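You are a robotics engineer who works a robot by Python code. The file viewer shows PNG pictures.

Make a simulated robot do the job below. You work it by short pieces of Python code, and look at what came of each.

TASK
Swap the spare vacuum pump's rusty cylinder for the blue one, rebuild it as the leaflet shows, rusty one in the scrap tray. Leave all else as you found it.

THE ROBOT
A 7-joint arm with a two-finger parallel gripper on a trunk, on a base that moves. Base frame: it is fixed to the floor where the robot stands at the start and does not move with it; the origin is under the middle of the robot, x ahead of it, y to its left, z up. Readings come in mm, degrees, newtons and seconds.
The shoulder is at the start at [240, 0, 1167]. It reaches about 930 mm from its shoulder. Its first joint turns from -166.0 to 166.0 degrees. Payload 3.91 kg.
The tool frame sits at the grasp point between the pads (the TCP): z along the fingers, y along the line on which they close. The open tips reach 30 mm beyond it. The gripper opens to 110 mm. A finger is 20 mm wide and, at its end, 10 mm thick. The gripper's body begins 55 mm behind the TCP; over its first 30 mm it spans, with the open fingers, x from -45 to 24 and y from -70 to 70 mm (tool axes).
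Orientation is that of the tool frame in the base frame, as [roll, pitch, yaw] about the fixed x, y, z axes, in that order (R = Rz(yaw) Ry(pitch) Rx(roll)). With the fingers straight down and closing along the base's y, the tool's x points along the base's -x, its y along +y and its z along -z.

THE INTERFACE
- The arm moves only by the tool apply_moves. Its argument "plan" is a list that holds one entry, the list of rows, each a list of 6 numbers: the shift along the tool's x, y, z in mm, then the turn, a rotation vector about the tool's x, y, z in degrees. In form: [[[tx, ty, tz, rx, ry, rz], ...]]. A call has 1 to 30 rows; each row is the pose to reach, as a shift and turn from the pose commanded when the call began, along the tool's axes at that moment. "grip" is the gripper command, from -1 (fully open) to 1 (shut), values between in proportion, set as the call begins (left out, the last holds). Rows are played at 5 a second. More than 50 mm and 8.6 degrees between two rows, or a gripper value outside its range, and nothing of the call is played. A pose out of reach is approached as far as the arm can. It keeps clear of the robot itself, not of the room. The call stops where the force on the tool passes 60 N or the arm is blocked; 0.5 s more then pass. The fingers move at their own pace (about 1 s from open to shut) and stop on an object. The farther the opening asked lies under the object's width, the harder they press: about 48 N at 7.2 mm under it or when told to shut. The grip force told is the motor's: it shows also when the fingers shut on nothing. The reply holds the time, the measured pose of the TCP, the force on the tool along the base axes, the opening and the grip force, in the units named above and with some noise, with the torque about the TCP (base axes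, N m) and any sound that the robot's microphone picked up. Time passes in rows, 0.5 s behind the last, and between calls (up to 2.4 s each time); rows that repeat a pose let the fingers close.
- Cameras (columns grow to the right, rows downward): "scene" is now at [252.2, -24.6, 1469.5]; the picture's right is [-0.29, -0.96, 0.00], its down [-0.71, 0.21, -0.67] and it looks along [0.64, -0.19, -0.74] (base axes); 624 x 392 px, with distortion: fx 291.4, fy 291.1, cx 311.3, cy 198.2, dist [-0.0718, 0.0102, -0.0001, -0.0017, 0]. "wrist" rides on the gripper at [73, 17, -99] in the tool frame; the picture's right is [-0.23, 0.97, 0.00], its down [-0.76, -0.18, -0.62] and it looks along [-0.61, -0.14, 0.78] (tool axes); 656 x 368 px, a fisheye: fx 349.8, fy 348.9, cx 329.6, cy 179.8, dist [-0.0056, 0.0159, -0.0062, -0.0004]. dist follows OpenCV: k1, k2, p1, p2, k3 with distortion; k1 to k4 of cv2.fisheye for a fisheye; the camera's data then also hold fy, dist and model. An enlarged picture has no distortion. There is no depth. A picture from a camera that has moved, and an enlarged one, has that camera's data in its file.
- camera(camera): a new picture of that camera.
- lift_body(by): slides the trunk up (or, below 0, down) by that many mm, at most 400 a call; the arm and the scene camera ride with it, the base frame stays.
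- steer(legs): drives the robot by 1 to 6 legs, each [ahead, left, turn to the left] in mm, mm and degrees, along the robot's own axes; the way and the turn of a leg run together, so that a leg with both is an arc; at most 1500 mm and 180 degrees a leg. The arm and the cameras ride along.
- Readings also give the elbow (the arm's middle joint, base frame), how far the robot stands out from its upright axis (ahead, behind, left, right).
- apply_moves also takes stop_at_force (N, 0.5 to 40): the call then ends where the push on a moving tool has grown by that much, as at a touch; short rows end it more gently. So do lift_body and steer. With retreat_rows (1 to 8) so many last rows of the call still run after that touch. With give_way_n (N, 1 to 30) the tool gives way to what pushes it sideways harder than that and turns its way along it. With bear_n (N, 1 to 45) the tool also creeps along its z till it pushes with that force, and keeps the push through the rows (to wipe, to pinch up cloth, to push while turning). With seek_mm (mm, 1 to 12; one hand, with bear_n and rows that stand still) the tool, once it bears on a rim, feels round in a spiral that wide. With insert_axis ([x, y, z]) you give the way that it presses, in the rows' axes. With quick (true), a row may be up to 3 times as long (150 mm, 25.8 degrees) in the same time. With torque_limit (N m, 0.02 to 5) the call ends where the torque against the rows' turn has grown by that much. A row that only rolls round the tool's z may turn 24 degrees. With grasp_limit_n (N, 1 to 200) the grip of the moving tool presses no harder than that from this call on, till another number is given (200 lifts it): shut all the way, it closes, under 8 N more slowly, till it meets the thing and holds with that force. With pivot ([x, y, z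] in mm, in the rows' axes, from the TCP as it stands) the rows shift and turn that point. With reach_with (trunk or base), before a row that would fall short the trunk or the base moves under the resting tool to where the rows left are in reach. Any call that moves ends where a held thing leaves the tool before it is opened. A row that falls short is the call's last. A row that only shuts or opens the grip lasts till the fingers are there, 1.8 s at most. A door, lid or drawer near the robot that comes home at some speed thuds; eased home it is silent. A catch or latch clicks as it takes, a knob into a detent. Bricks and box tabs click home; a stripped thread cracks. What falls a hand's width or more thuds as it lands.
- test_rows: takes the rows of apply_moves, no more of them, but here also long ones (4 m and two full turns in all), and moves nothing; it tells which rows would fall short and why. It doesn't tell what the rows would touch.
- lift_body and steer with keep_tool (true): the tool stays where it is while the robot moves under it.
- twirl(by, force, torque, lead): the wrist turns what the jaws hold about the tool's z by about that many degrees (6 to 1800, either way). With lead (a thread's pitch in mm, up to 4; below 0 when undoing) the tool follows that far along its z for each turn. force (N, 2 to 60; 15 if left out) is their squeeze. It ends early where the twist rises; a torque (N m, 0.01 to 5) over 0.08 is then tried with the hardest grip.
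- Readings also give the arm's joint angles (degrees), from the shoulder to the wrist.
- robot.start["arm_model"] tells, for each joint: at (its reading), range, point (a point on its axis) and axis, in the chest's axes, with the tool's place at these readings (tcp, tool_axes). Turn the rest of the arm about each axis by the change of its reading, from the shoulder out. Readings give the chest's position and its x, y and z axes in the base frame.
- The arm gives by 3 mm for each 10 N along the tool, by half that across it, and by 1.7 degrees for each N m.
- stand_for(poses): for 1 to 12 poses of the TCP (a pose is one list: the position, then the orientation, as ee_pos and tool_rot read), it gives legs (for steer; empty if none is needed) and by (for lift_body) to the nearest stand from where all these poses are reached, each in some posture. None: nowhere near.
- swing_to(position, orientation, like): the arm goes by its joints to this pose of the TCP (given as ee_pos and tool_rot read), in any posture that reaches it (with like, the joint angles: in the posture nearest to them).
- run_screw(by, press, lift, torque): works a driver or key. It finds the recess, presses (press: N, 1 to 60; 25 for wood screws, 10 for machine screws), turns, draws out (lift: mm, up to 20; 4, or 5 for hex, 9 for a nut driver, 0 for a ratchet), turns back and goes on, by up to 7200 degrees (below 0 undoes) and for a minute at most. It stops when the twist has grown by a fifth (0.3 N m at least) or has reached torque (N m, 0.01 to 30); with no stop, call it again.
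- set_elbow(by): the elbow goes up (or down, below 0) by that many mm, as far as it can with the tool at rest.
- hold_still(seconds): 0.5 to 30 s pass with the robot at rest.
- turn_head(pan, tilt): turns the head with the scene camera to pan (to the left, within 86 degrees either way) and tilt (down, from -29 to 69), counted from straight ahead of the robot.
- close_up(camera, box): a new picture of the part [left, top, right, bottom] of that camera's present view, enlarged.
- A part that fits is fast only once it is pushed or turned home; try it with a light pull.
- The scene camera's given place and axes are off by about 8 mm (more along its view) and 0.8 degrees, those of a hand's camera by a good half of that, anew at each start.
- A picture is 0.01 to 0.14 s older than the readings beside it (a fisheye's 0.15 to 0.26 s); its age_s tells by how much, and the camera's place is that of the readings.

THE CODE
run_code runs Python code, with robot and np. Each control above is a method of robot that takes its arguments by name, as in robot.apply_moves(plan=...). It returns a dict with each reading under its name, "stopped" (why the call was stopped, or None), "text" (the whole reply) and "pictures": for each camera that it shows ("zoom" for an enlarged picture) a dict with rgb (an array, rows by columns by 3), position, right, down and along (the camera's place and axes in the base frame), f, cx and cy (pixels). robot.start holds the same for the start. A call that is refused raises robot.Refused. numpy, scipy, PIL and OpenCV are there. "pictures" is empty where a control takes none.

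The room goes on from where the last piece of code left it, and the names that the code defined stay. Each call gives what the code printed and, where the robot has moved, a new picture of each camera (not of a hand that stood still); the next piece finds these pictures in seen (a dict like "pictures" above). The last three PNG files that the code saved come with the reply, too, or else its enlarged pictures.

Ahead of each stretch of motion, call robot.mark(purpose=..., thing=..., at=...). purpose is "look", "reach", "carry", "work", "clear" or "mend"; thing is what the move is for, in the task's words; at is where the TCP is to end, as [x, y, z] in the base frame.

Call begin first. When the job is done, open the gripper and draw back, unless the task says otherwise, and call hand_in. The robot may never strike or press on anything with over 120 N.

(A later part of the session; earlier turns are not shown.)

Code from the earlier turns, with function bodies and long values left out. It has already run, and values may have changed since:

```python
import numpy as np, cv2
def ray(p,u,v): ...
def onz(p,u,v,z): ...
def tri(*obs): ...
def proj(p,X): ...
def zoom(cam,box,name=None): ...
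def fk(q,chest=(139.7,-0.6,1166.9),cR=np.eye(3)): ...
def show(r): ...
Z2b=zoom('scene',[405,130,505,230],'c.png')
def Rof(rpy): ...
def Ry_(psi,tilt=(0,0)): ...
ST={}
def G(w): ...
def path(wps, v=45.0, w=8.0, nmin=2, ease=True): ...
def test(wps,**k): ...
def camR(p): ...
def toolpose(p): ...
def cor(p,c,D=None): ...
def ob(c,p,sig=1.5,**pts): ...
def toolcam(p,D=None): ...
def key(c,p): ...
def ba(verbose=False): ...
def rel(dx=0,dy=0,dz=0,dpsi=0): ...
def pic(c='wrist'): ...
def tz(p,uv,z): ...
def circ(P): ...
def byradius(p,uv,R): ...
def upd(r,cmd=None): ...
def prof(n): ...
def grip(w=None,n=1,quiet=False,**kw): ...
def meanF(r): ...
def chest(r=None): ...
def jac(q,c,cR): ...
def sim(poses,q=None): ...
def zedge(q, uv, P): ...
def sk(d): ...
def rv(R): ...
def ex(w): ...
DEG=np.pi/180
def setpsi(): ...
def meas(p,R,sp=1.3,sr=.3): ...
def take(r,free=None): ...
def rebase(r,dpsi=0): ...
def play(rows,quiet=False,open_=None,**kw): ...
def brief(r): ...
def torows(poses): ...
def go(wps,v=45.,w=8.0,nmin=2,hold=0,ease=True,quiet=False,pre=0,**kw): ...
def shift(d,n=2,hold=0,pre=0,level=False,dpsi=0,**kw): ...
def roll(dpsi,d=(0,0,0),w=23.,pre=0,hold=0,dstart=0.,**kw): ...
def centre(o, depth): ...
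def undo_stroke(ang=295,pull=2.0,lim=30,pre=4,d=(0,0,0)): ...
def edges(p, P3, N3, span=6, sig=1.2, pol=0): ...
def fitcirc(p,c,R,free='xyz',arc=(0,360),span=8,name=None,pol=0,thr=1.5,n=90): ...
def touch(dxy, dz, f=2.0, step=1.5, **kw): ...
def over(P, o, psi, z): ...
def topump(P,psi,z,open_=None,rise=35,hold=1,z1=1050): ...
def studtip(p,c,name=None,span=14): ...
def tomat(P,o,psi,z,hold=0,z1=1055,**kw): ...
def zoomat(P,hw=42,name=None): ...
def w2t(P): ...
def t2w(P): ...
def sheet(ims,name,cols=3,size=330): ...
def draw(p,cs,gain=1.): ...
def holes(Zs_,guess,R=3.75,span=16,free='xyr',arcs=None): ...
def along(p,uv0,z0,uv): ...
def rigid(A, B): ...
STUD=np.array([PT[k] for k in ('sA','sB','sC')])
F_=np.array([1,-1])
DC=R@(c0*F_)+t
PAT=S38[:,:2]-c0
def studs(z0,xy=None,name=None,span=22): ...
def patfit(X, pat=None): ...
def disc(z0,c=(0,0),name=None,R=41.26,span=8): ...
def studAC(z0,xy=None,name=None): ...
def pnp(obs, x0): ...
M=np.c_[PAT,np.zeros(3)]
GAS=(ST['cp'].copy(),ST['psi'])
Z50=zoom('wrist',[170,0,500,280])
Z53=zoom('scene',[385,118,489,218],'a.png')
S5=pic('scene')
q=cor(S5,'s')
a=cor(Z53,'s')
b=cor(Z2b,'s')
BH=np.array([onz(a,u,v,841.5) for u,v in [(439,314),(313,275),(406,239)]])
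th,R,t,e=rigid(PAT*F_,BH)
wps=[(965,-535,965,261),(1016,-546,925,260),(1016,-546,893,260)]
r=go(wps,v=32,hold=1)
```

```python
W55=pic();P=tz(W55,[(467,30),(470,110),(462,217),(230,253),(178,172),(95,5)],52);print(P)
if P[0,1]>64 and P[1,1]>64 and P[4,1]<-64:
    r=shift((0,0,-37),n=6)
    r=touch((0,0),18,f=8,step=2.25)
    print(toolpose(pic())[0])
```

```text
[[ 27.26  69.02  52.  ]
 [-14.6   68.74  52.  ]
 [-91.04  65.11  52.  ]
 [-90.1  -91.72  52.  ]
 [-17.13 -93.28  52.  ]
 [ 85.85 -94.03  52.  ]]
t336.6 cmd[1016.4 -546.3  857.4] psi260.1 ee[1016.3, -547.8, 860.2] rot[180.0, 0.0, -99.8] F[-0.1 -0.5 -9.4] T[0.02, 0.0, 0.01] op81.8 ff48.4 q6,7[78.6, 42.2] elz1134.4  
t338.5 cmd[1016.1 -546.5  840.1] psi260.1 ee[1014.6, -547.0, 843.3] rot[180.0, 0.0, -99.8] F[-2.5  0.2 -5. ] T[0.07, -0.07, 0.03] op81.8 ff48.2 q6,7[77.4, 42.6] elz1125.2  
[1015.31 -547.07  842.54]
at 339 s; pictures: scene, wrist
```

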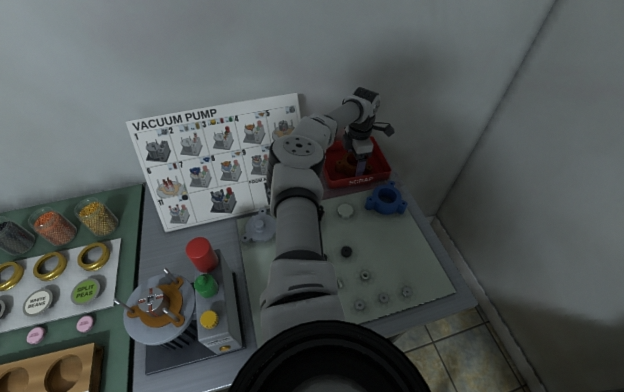

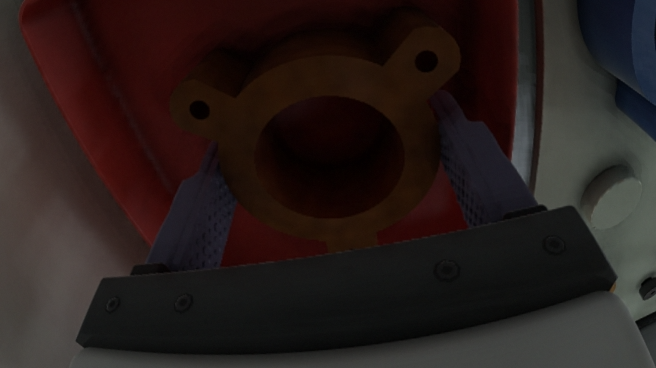

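```python
robot.mark(purpose='clear',thing='rusty cylinder',at=[1016,-546,900])
ST['load']=0;ST['P'][:3,:3]+=np.eye(3)*1.5;ST['P'][3:,3:]+=np.eye(3)*(.12*DEG)**2
r=play([[0,0,1,0,0,0]]*4,open_=94)
robot.mark(purpose='reach',thing='blue cylinder',at=[851.6,-561.8,846])
r=go([rel(0,0,48),(985,-549,918,260.5),(880,-559,918,262.5),(851.6,-561.8,880,263)],hold=2,v=36)
print(r['elbow'])
g=np.array([w2t(P) for P in BH]);print(g)
Zb=[zoomat(P,40) for P in g];Hb=holes(Zb,g,span=26);print(Hb,patfit(Hb));sheet([draw(z,[h],2) for z,h in zip(Zb,Hb)],'b.png')
Z56=zoom('wrist',[195,0,475,240]);pf=patfit(Hb)[0]
print(fitcirc(Z56,pf,41.26,free='xyr',span=8,arc=(0,358),n=180,name='a.png'),fitcirc(Z56,pf,27.2,free='xyr',span=8,arc=(0,358),n=180))
```

```text
t340.0 cmd[1015.8 -546.7  839.9] psi260.1 ee[1016.4, -546.6, 840.6] rot[180.0, 0.0, -99.9] F[-0.21 -0.05  0.32] T[0.01, -0.03, 0.04] op93.8 ff0.0 q6,7[77.2, 42.9] elz1123.6  
t342.4 cmd[ 851.2 -561.   879.6] psi262.9 ee[850.4, -560.5, 879.5] rot[-179.9, -0.2, -97.2] F[ 0.03 -0.17 -0.23] T[0.02, 0.0, 0.02] op93.8 ff0.0 q6,7[76.7, 7.8] elz1166.2  
[812.4, -211.5, 1166.2]
[[ 33.    37.46  38.05]
 [-50.99  -0.55  38.04]
 [ 33.38 -38.05  38.13]]
[[ 33.09  37.74  38.05   3.8 ]
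 [-52.51  -0.15  38.04   3.82]
 [ 32.57 -38.96  38.13   3.8 ]] (array([ 0.55, -0.33, 36.93]), np.float64(-0.676964859250459), np.float64(0.06783620774480426))
(array([ 0.54, -0.31, 36.93, 41.16]), 0.067, 139) (array([ 0.57, -0.32, 36.93, 27.47]), 0.044, 178)
at 342 s; pictures: scene, wrist, b.png, a.png
```

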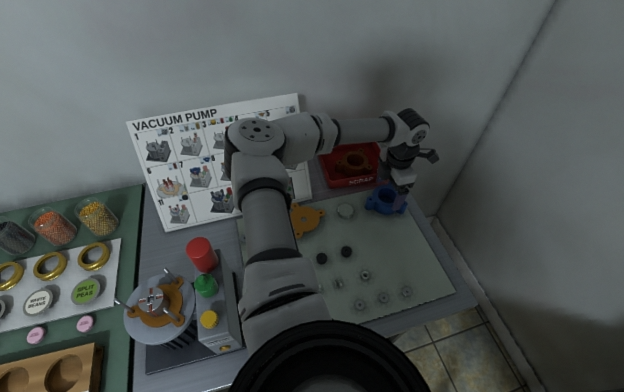

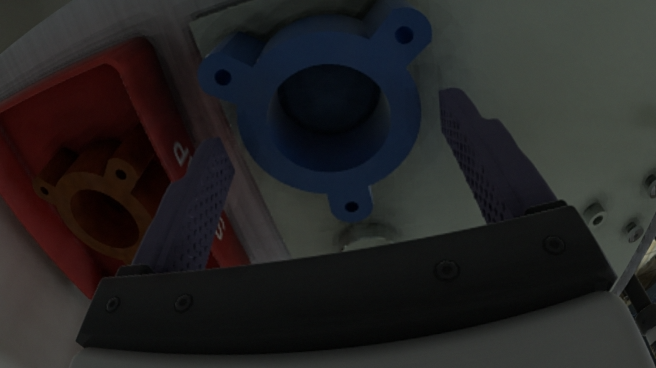

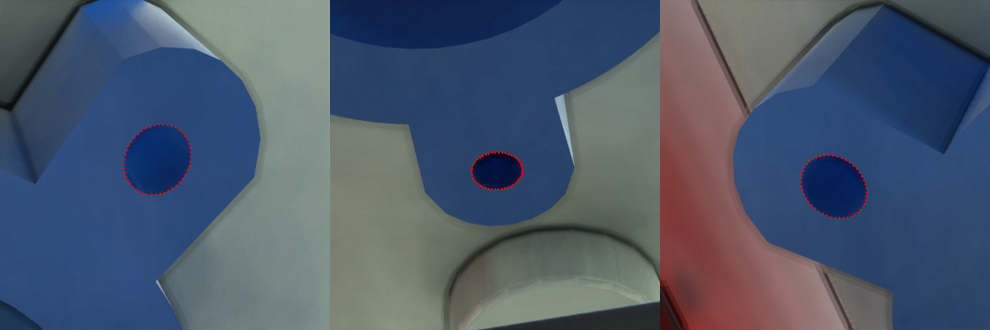

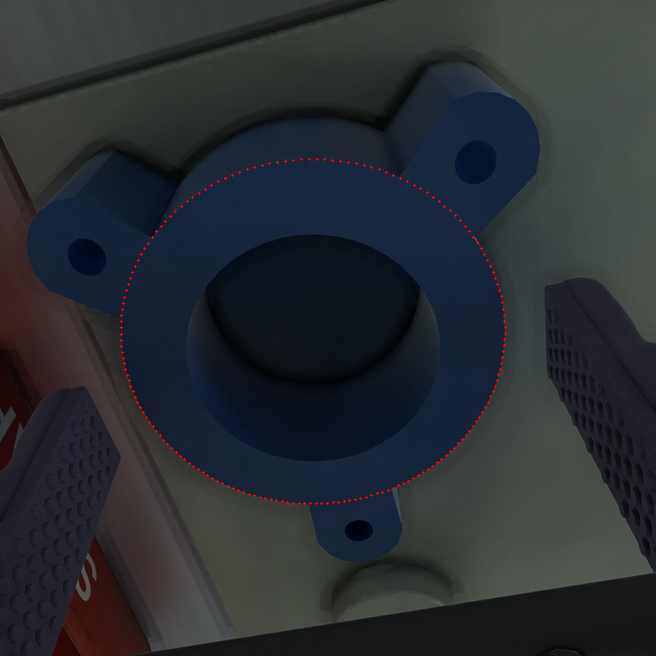

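```python
rows=[[.5*a,-.3*a,32.1*a,0,0,-.68*a] for a in prof(5)]
r=play(rows)
robot.mark(purpose='carry',thing='blue cylinder',at=[DC[0],DC[1],969])
r=play([[0]*6]*6,grip=1.0,grasp_limit_n=48)
ST['load']=9.4
r=go([rel(0,0,50),(870,-520,985,263.5),(878,-509,1005,263.5)],v=32,hold=1)
gz=np.c_[PAT,np.full(3,4.9)][[0,2]]
Zr=[zoomat(P,44) for P in gz];Hr=holes(Zr,gz,span=24);print(Hr,patfit(Hr,PAT[[0,2]]));sheet([draw(z,[h],2) for z,h in zip(Zr,Hr)],'c.png',cols=2,size=500)
Z57=zoom('wrist',[170,0,500,280]);print(fitcirc(Z57,(0,0,5),41.2,span=8,arc=(0,358),n=180,name='a.png'),fitcirc(Z57,(0,0,5),27.45,span=8,arc=(0,358),n=180))
```

```text
t343.6 cmd[ 851.3 -561.6  847.8] psi263.5 ee[851.0, -562.1, 848.7] rot[-179.8, -0.2, -96.7] F[0.4 0.8 0.6] T[0.03, -0.01, 0.02] op93.8 ff0.1 q6,7[74.6, 7.8] elz1152.1  
t345.4 cmd[ 851.3 -561.6  847.8] psi263.5 ee[851.0, -561.8, 848.7] rot[-179.9, 0.0, -96.4] F[-0.83  0.14  0.36] T[-0.12, 0.03, -0.13] op81.8 ff48.2 q6,7[74.6, 7.6] elz1152.1  
t347.6 cmd[ 878.1 -509.  1005.2] psi263.5 ee[878.1, -509.1, 1006.7] rot[-179.9, 0.0, -96.4] F[ 0.7  0.9 -8.9] T[0.01, -0.03, -0.02] op81.8 ff47.7 q6,7[85.3, 12.2] elz1235.1  
[[ 32.02  38.08   4.9    3.71]
 [ 32.79 -36.82   4.9    3.72]] (array([-0.9 , -0.08,  6.62]), np.float64(0.3020500583854634), np.float64(2.1316282072803006e-14))
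(array([-0.91, -0.11,  6.61, 41.2 ]), 0.071, 131) (array([-0.73, -0.03,  6.4 , 27.45]), 0.053, 172)
at 348 s; pictures: scene, wrist, c.png, a.png
```

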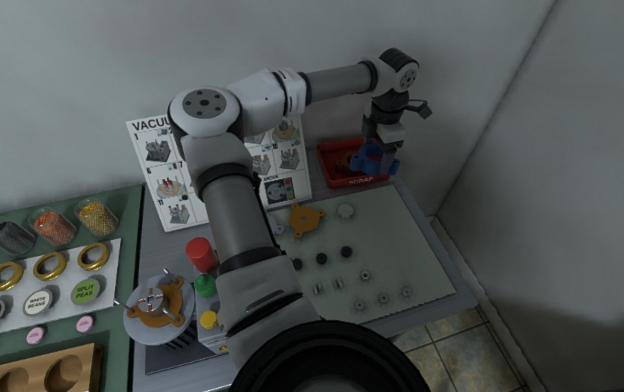

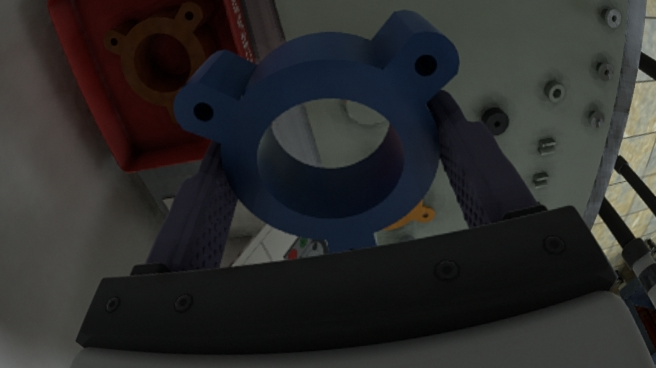

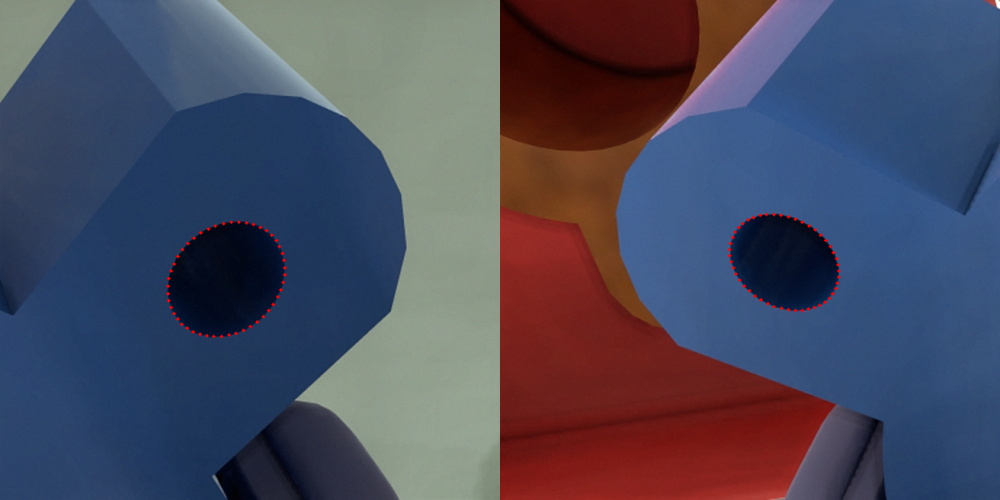

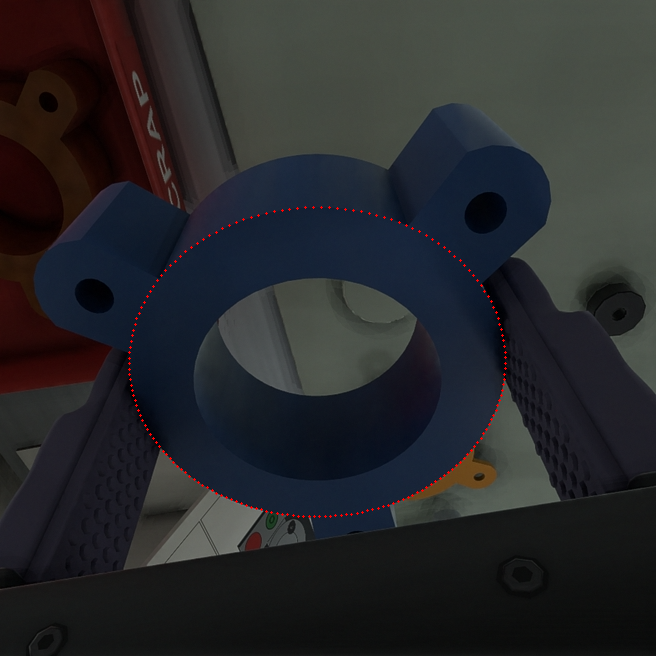

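```python
BLUE=patfit(Hr,PAT[[0,2]])
r=robot.steer(legs=[[-117,-16,16]]);print(r['robot x, y, heading']);ST['cR']=ex([0,0,16*DEG])@ST['cR'];rebase(r,16);brief(r)
T=over(DC,BLUE[0],263.5+BLUE[1],1064)
r=go([(800,-160,1076,272),(T[0]+5,T[1]-25,1080,264.5),T],v=34,hold=2)
g=np.array([w2t(P) for P in STUD]);print(g)
Z58=zoom('wrist',[170,0,500,280],'a.png');Zq=[zoomat(P,30) for P in g[[0,2]]];sheet([z['rgb'] for z in Zq],'b.png',cols=2,size=656);Z58s=zoom('scene',[200,165,290,250],'c.png')
```

```text
[122.4, -28.5, -11.7]
t349.3 cmd[ 863.3 -288.3 1004.3] psi279.6 ee[862.7, -288.4, 1005.0] rot[-179.9, 0.0, -80.4] F[-0.9  0.4 -9.3] T[0.0, -0.01, 0.03] op81.8 ff48.2 q6,7[85.3, 12.2] elz1232.8  
t353.2 cmd[ 736.7   34.8 1065.5] psi263.8 ee[736.0, 34.5, 1067.5] rot[-180.0, -0.2, -96.3] F[ 0.07  0.01 -9.2 ] T[0.01, 0.0, 0.0] op81.8 ff48.0 q6,7[94.4, 51.1] elz1238.1  
[[ 31.35  38.73  71.64]
 [-52.22  -0.41  70.24]
 [ 32.24 -37.7   71.29]]
at 353 s; pictures: scene, wrist, a.png, b.png, c.png
```

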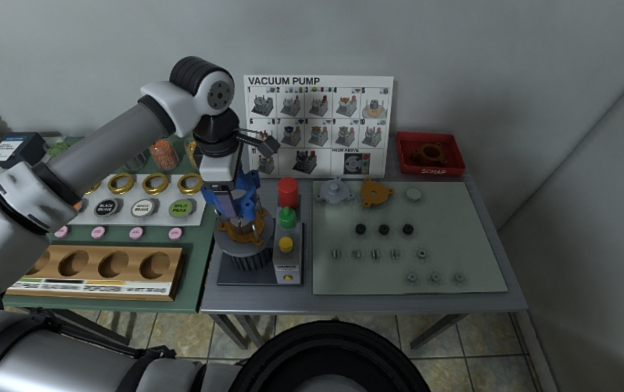

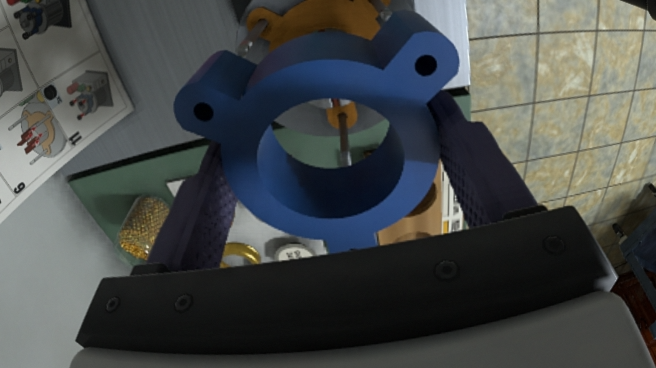

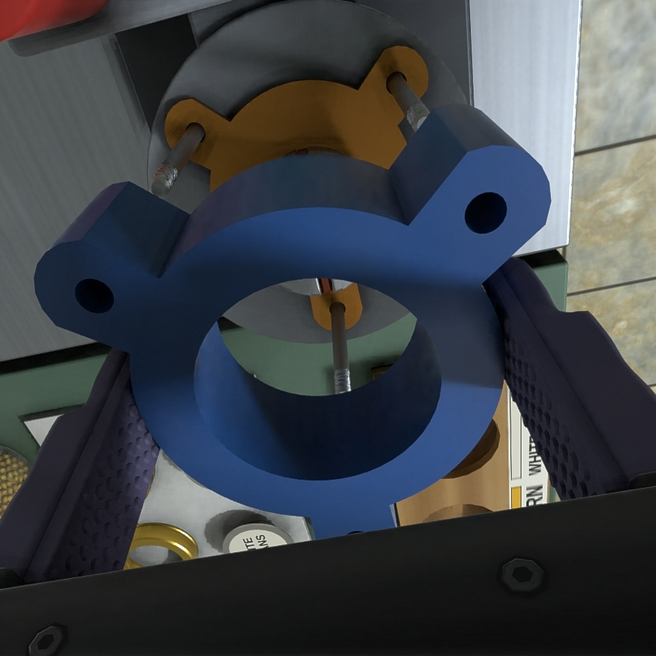

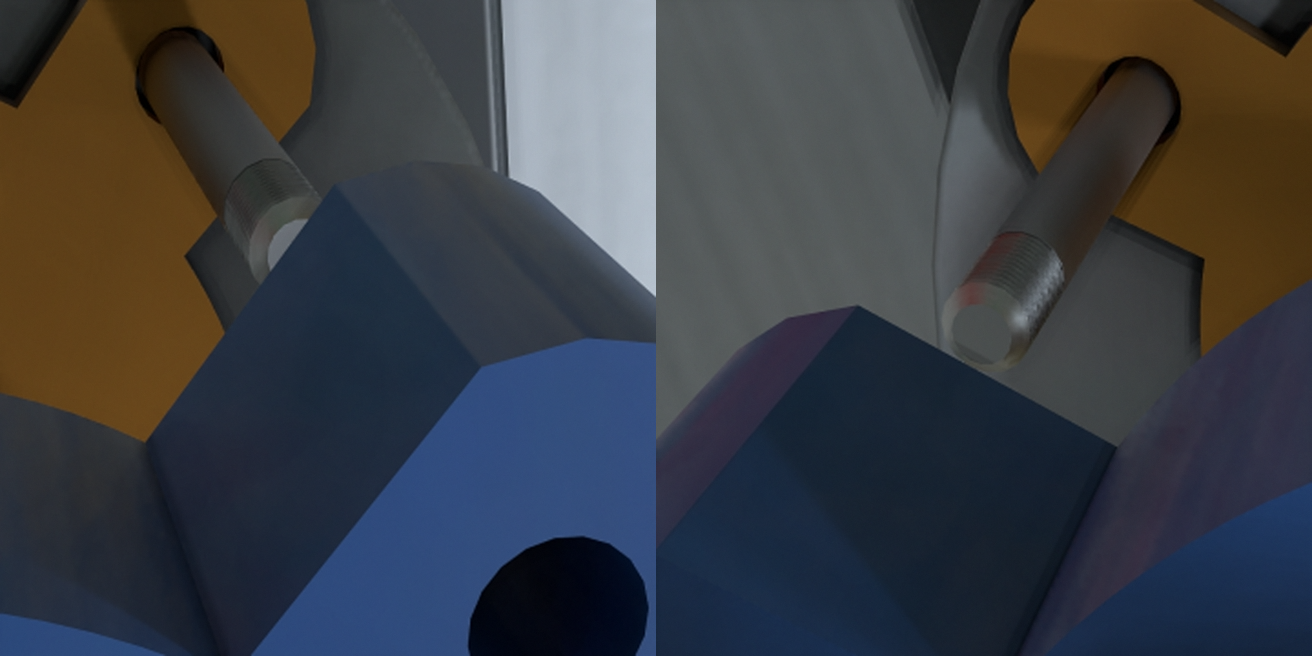

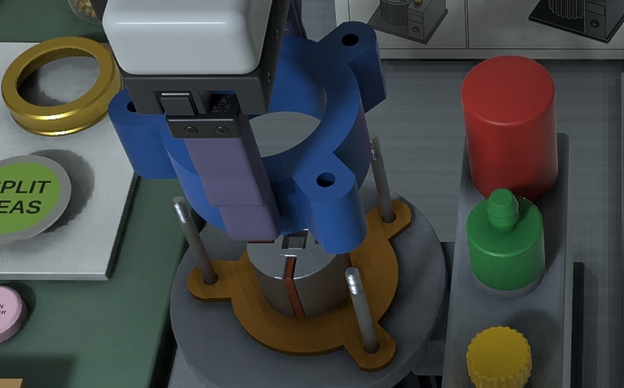

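```python
z0=72
a0=tz(Zq[0],[(302,255)],z0)[0];c0_=tz(Zq[1],[(328,333)],z0)[0]
xa=fitcirc(Zq[0],a0,2.0,free='xy',arc=(-115,10),span=8);xc=fitcirc(Zq[1],c0_,2.0,free='xy',arc=(0,356),span=6,thr=.5);print(a0,c0_,xa,xc)
sheet([draw(Zq[0],[xa[0]],1.5),draw(Zq[1],[xc[0]],1.5)],'a.png',cols=2,size=656)
sp=patfit([xa[0],xc[0]],PAT[[0,2]]);print('studs',sp,'blue',BLUE)
ZB=zoom('wrist',[315,100,375,170],'b.png')
th=sp[1]*DEG;B_=sp[0][:2]+np.array([[np.cos(th),-np.sin(th)],[np.sin(th),np.cos(th)]])@PAT[1]
print(proj(toolcam(ZB),[[*B_,sp[0][2]+k] for k in (0,10,20,66)]))
print(toolpose(ZB)[0], 'DC from studs',toolpose(ZB)[0]+toolpose(ZB)[1]@sp[0],t2w(sp[0]))
```

```text
[32.1 37.5 72. ] [ 33.01 -38.3   72.  ] (array([32.23, 37.33, 72.  ,  2.  ]), 0.012, 84) (array([ 32.98, -38.52,  72.  ,   2.  ]), 0.034, 81)
studs (array([-0.17, -1.09, 72.7 ]), np.float64(0.2793144058768417), np.float64(3.3486244888081274e-09)) blue (array([-0.9 , -0.08,  6.62]), np.float64(0.3020500583854634), np.float64(2.1316282072803006e-14))
[[335.69 568.04]
 [331.23 501.52]
 [327.07 439.55]
 [311.13 201.79]]
[ 737.29   35.54 1066.88] DC from studs [738.42  35.56 994.19] [737.77  34.95 992.84]
at 353 s; pictures: a.png, b.png
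```

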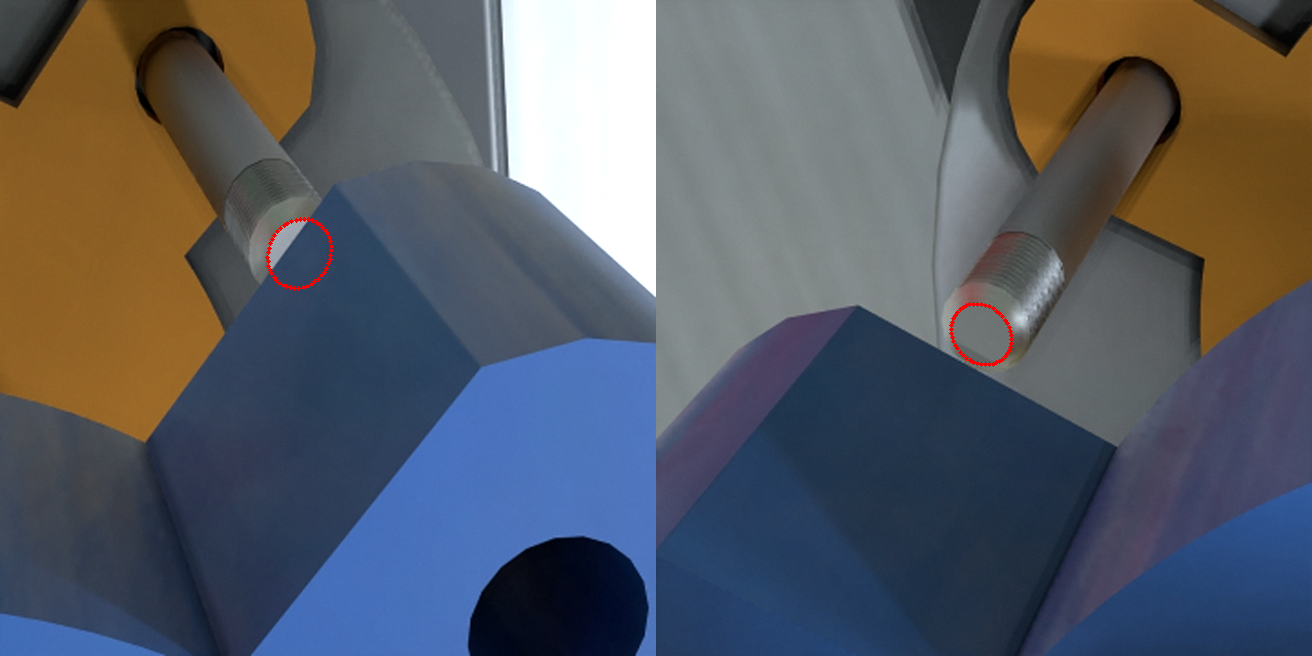

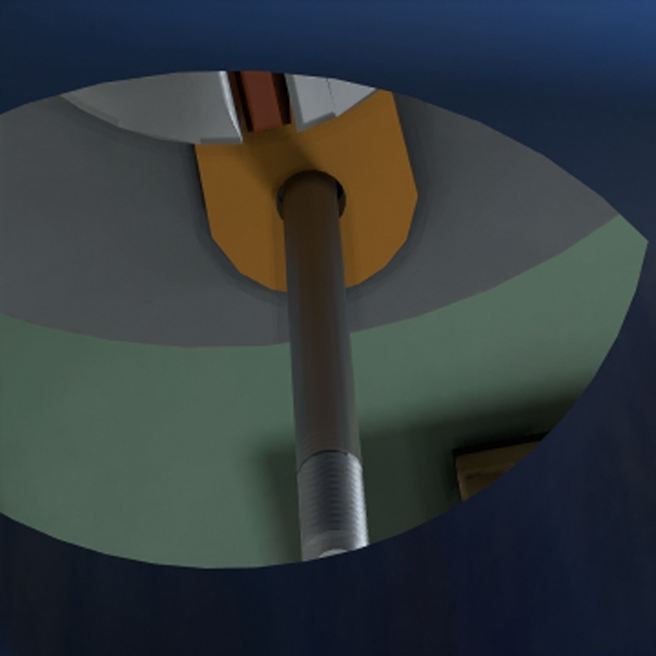

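```python
robot.mark(purpose='carry',thing='blue cylinder',at=[737.4,34.6,971])
r=play([[.55,-.75,z,0,0,0] for z in (5,10,15,20,24,27,29,31,33,35,37,39,39,39)],stop_at_force=7)
Z59=zoom('wrist',[170,0,500,280],'a.png');Z59s=zoom('scene',[200,175,290,255],'c.png')
```

```text
t356.2 cmd[ 736.9   33.9 1027.1] psi263.8 ee[735.6, 33.5, 1029.5] rot[-180.0, -0.2, -96.3] F[-0.2   0.12 -9.43] T[0.01, -0.02, 0.03] op81.8 ff48.1 q6,7[91.5, 50.5] elz1219.8
at 356 s; pictures: scene, wrist, a.png, c.png
```

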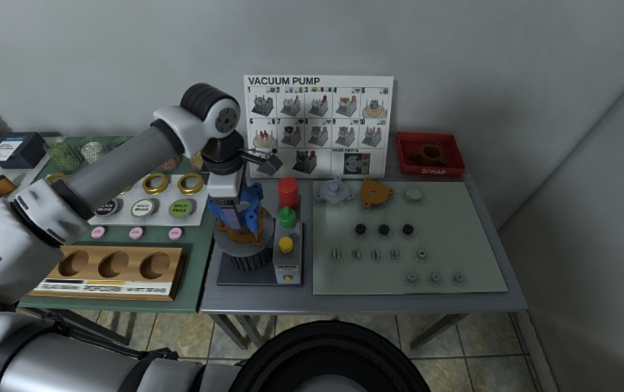

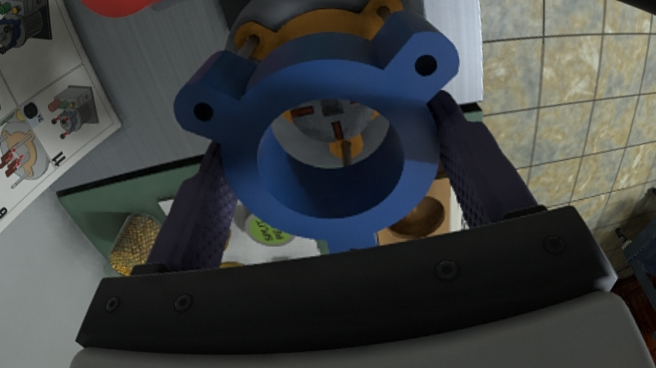

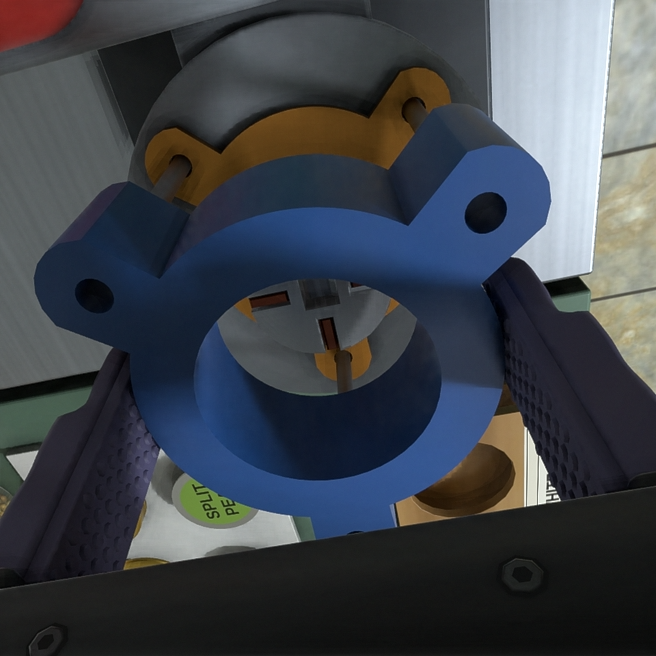

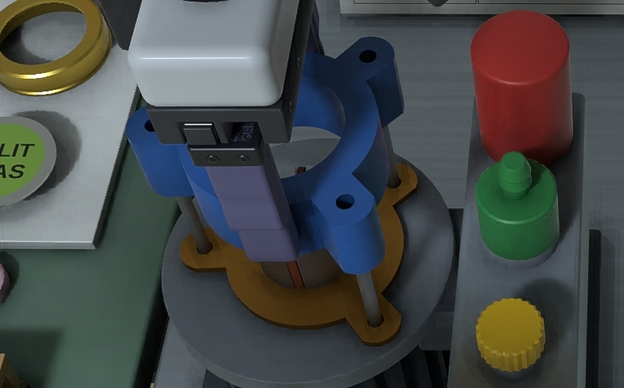

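```python
r=play([[0,0,z,0,0,0] for z in (4,8,12,16,19,22,25,29,34,39,44,49,52,54,55.5)],stop_at_force=8)
if not r['stopped']:
    r=touch((0,0),9,f=15,step=1.5)
Z60=zoom('wrist',[170,0,500,280],'a.png');Z60s=zoom('scene',[205,190,285,250],'c.png')
print(studAC(-23,xy=PAT+[-.9,0],name='b.png'))
```

```text
t359.6 cmd[737.   34.1 971.9] psi263.8 ee[737.8, 35.0, 973.3] rot[-180.0, -0.1, -96.2] F[-1.1 -0.5 -8.4] T[0.0, 0.0, 0.0] op81.8 ff48.0 q6,7[87.6, 50.0] elz1191.6  
t361.6 cmd[737.   34.1 971.6] psi263.8 ee[737.5, 34.4, 971.5] rot[-180.0, -0.1, -96.3] F[-0.2  0.5 -8.6] T[0.04, 0.0, -0.01] op81.8 ff48.2 q6,7[87.4, 50.0] elz1188.6 | STOP: stopped in row 6: the force on the tool changed by as much as was asked; the commanded pos 
(array([ -1.27,   0.34, -22.83]), np.float64(-1.006760184463701), np.float64(1.4158274552755756e-10))
at 362 s; pictures: scene, wrist, a.png, c.png, b.png
```

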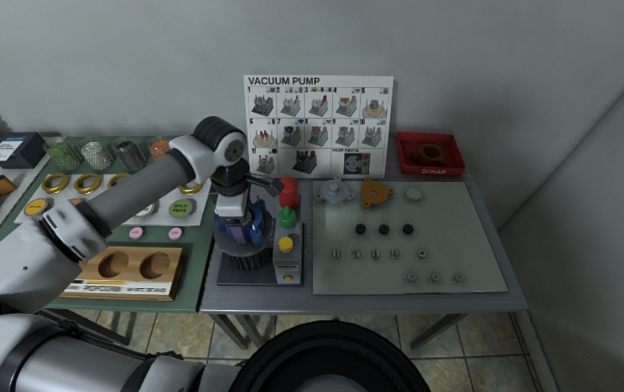

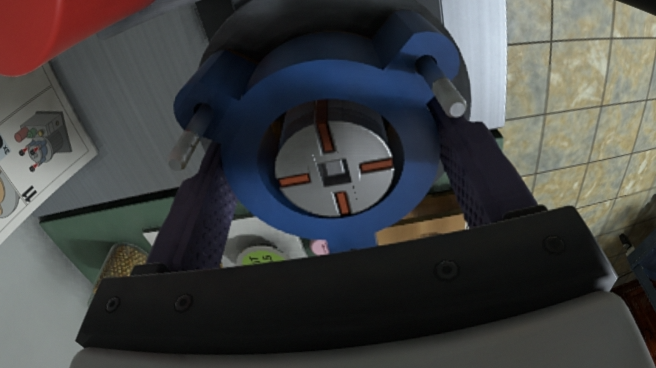

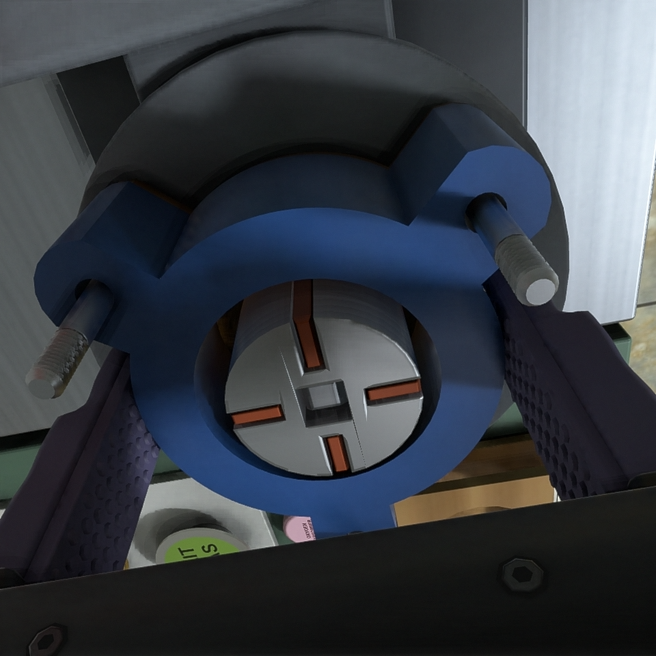

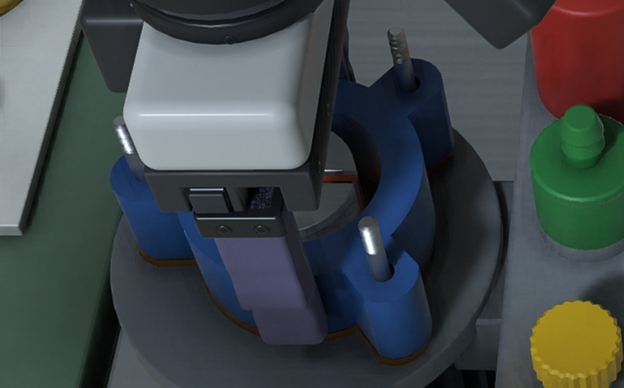

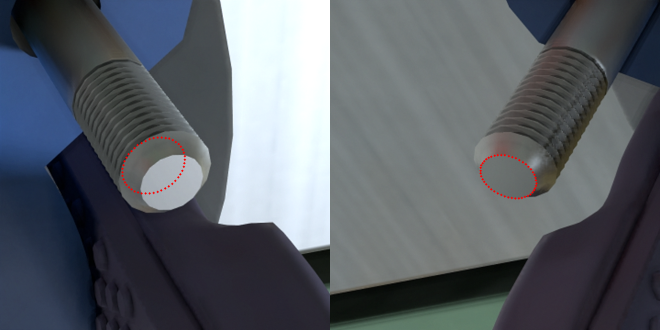

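```python
r=play([[0,0,1.5,0,0,0],[0,0,3,0,0,0],[0,0,3,0,0,0]])
ST['load']=0
robot.mark(purpose='clear',thing='blue cylinder',at=[737,34,1040])
r=play([[0,0,0,0,0,0]]*3,open_=95)
Z61=zoom('wrist',[170,0,500,280]);bd=fitcirc(Z61,(-.9,0,4),41.2,span=10,arc=(0,358),n=180,name='a.png');print(bd)
Zq=[zoomat(P,32) for P in np.c_[PAT+[-1,0],np.full(3,bd[0][2]-30)][[0,2]]];sheet([z['rgb'] for z in Zq],'b.png',cols=2,size=656)
```

```text
t362.3 cmd[737.1  33.9 968.9] psi263.8 ee[737.1, 32.7, 970.3] rot[-179.9, -0.1, -96.2] F[-1.2  0.8 -6.6] T[0.01, -0.1, 0.01] op81.8 ff48.2 q6,7[87.3, 49.9] elz1192.4  
t363.5 cmd[737.   33.9 968.8] psi263.8 ee[736.6, 33.1, 968.9] rot[-179.9, -0.1, -96.2] F[-0.41  0.05 -0.86] T[0.0, 0.0, 0.01] op95.8 ff0.0 q6,7[87.2, 49.9] elz1193.1  
(array([-0.97, -0.04,  5.48, 41.2 ]), 0.053, 146)
at 364 s; pictures: scene, wrist, a.png, b.png
```

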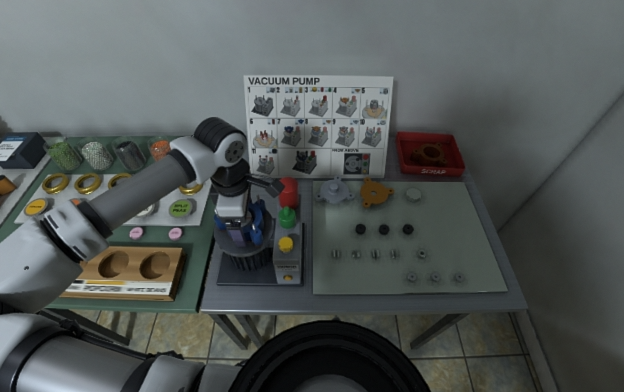

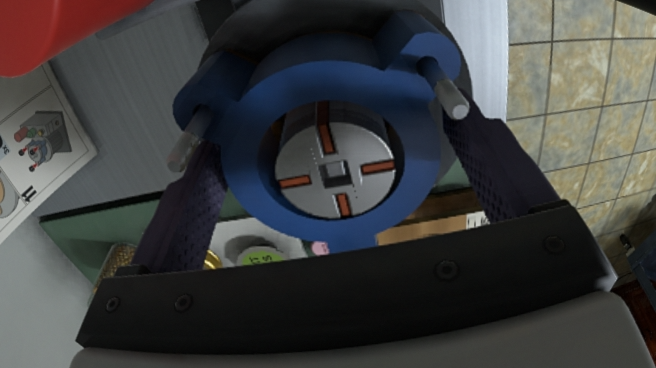

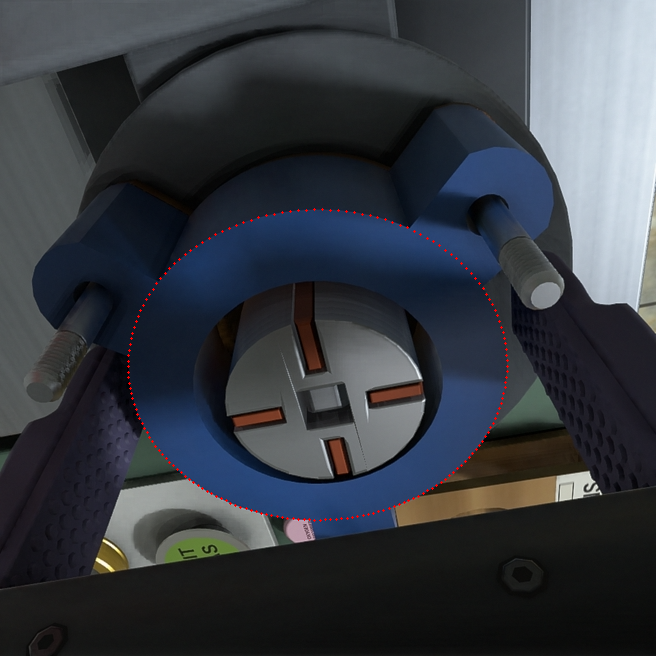

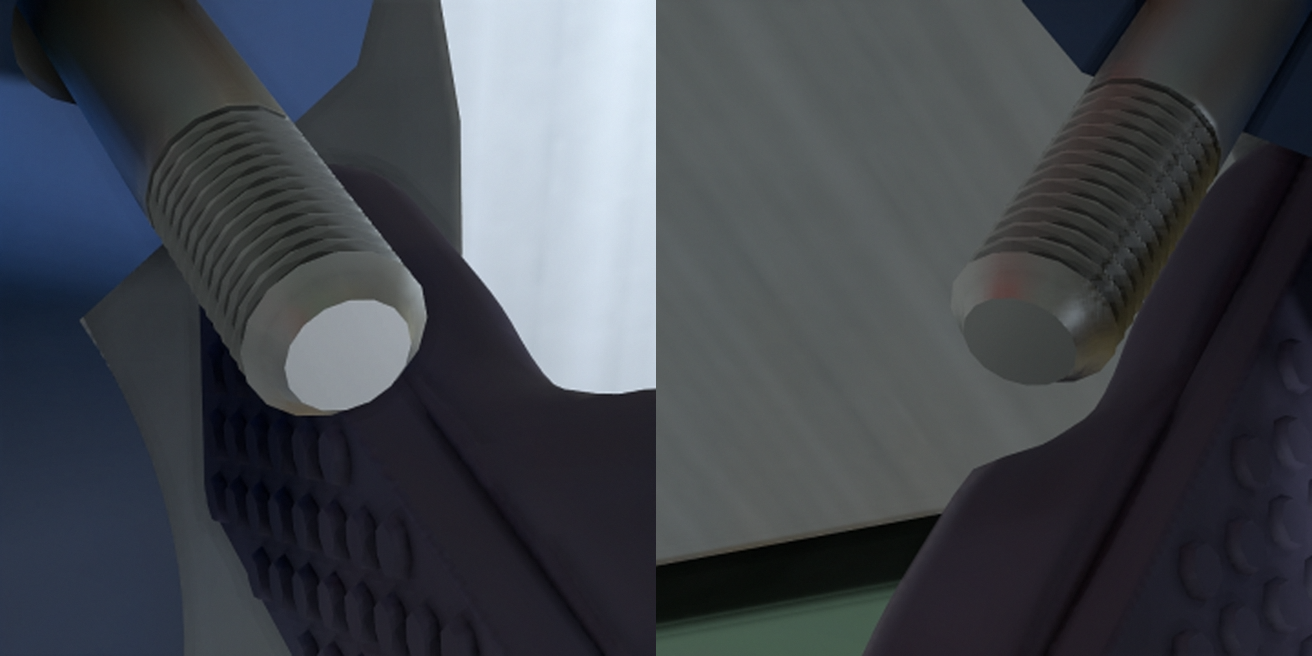

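```python
sp=patfit([tz(Zq[0],[(348,355)],-24)[0],tz(Zq[1],[(363,341)],-24)[0]],PAT[[0,2]]);print(sp,'height',bd[0][2]-sp[0][2], 'DC by cmd',t2w(sp[0]))
s0=patfit(tz(Z50,[(539,283),(20,382)],-25),PAT[[0,2]]);print('rusty',s0,4.9-s0[0][2])
if abs((bd[0][2]-sp[0][2])-(4.9-s0[0][2]))<1.2:
    robot.mark(purpose='reach',thing='top gasket',at=[880.3,-319.2,846])
    GP=GAS[0]+Ry_(GAS[1])@np.array([-.87,-.06,28.6]);print(GP)
    r=go([rel(0,0,40),rel(0,-4,82),(795,-130,1066,282),(868,-290,985,312),(GP[0],GP[1],905,320),(GP[0],GP[1],GP[2]+34,320)],hold=2,open_=95)
    g=np.c_[PAT,np.full(3,34)];Zg=[zoomat(P,38) for P in g];Hg=holes(Zg,g,span=26);print(Hg,patfit(Hg));sheet([draw(z,[h],1.5) for z,h in zip(Zg,Hg)],'b.png')
    Z62=zoom('scene',[205,190,285,250],'a.png')
```

```text
(array([ -1.2 ,   0.78, -25.23]), np.float64(0.2735469500879125), np.float64(1.0658141036401503e-14)) height 30.712408141858806 DC by cmd [736.37  35.1  994.03]
rusty (array([  1.57,  -0.56, -26.15]), np.float64(0.5230755367196422), np.float64(0.0)) 31.05196254347333
[ 880.33 -319.22  823.61]
t367.2 cmd[ 880.4 -319.2  858. ] psi320.0 ee[879.6, -318.6, 860.0] rot[180.0, 0.1, -39.8] F[0.2  0.22 0.  ] T[0.01, -0.03, 0.0] op95.8 ff0.0 q6,7[73.3, -27.1] elz1167.6  
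[[ 33.65  37.7   34.     3.74]
 [-49.9   -0.62  34.     3.77]
 [ 34.02 -37.84  34.     3.75]] (array([ 0.87, -0.49, 35.23]), np.float64(-0.011957249605389495), np.float64(0.042094365065921124))
at 367 s; pictures: scene, wrist, b.png, a.png
```

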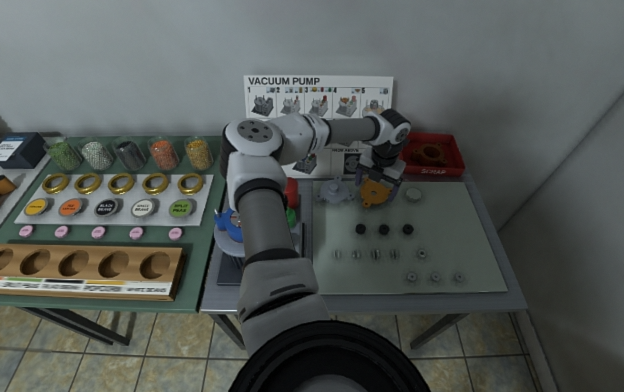

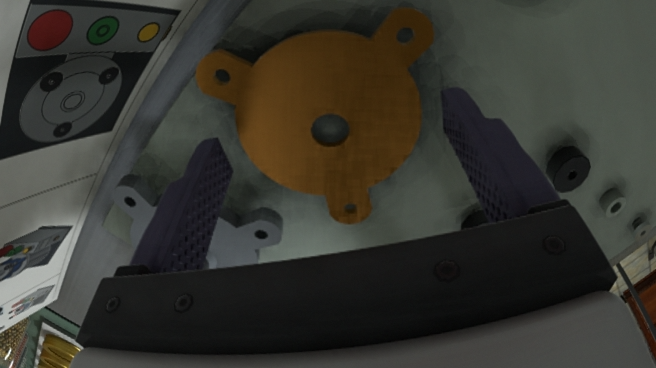

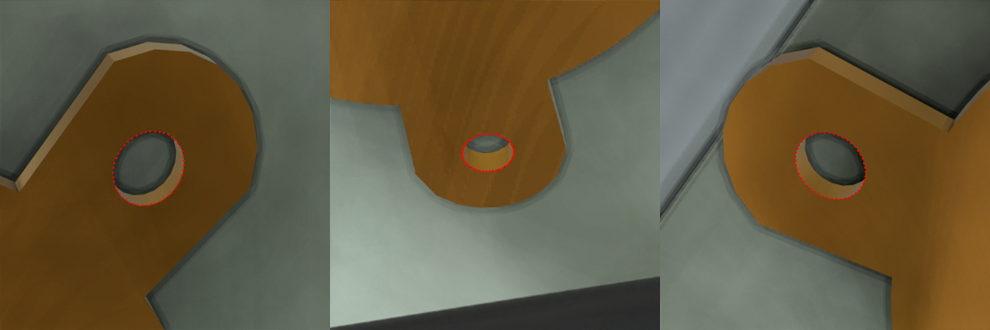

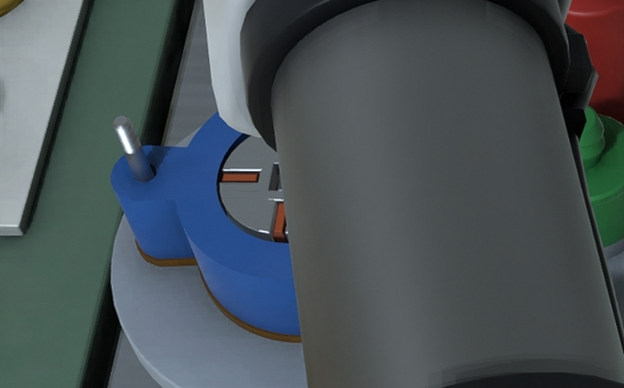

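```python
r=play([[.7*a,-.4*a,10.8*a,0,0,0] for a in (.4,.85,1)])
robot.mark(purpose='carry',thing='top gasket',at=[DC[0],DC[1],994])
r=play([[0]*6]*6,grip=1.0,grasp_limit_n=26)
ST['load']=2
r=shift((0,0,25),n=4,hold=1)
def holes3(z0,c=(0,0),name=None,span=24,hw=40):
    g=np.c_[PAT+c,np.full(3,z0)];Zg=[zoomat(P,hw) for P in g];Hg=holes(Zg,g,span=span)
    if name: sheet([draw(z,[h],1.5) for z,h in zip(Zg,Hg)],name)
    return Hg,Zg
def pose3(Hg,Zg):
    obs=[(z,m,*proj(toolcam(z),h[:3])[0]) for z,m,h in zip(Zg,M,Hg)];pf=patfit(Hg)
    return pnp(obs,[*pf[0],0,0,pf[1]])[0]
Hg,Zg=holes3(24.4,name='b.png');print(Hg,patfit(Hg),pose3(Hg,Zg));print(disc(24.4,name='a.png'))
```

```text
t368.3 cmd[ 881.6 -319.3  847.6] psi320.0 ee[883.0, -319.3, 850.4] rot[180.0, 0.1, -39.8] F[ 0.4 -0.5 -0.3] T[-0.04, -0.02, 0.04] op95.8 ff0.1 q6,7[72.6, -26.7] elz1160.3  
t370.6 cmd[ 881.6 -319.5  847.9] psi320.0 ee[881.1, -320.0, 850.0] rot[-179.9, 0.1, -39.8] F[-0.23  0.    0.03] T[0.04, 0.0, -0.01] op79.0 ff23.9 q6,7[72.7, -26.8] elz1158.7  
t372.9 cmd[ 881.9 -319.3  872.7] psi320.1 ee[882.9, -318.0, 872.8] rot[-179.9, 0.1, -39.8] F[-0.5 -0.6 -0.2] T[0.02, -0.04, 0.04] op48.6 ff0.0 q6,7[74.3, -26.8] elz1172.4 | STOP: stopped in row 5: the held thing left the tool; the commanded pose is now the measured one 
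Traceback (most recent call last):
  File "code102", line 8, in holes3
    g=np.c_[PAT+c,np.full(3,z0)];Zg=[zoomat(P,hw) for P in g];Hg=holes(Zg,g,span=span)
                                                                 ~~~~~^^^^^^^^^^^^^^^^
  File "code71", line 5, in holes
    x,e,n=fitcirc(z,g,R,free=free,span=span,arc=arcs[i] if arcs else (0,356));out.append(x)
          ~~~~~~~^^^^^^^^^^^^^^^^^^^^^^^^^^^^^^^^^^^^^^^^^^^^^^^^^^^^^^^^^^^^
  File "code50", line 21, in fitcirc
    so=least_squares(res,x[idx],loss='cauchy',f_scale=.08);x[idx]=so.x
  File "code50", line 20, in res
    y=x.copy();y[idx]=v;P=o+D*((y[2]-o[2])/D[:,2])[:,None];return np.linalg.norm(P[:,:2]-y[:2],axis=1)-y[3]
                                           ~^^^^^
IndexError: too many indices for array: array is 1-dimensional, but 2 were indexed
at 375 s; pictures: scene, wrist, 485_zoom.png, 486_zoom.png, 487_zoom.png
```

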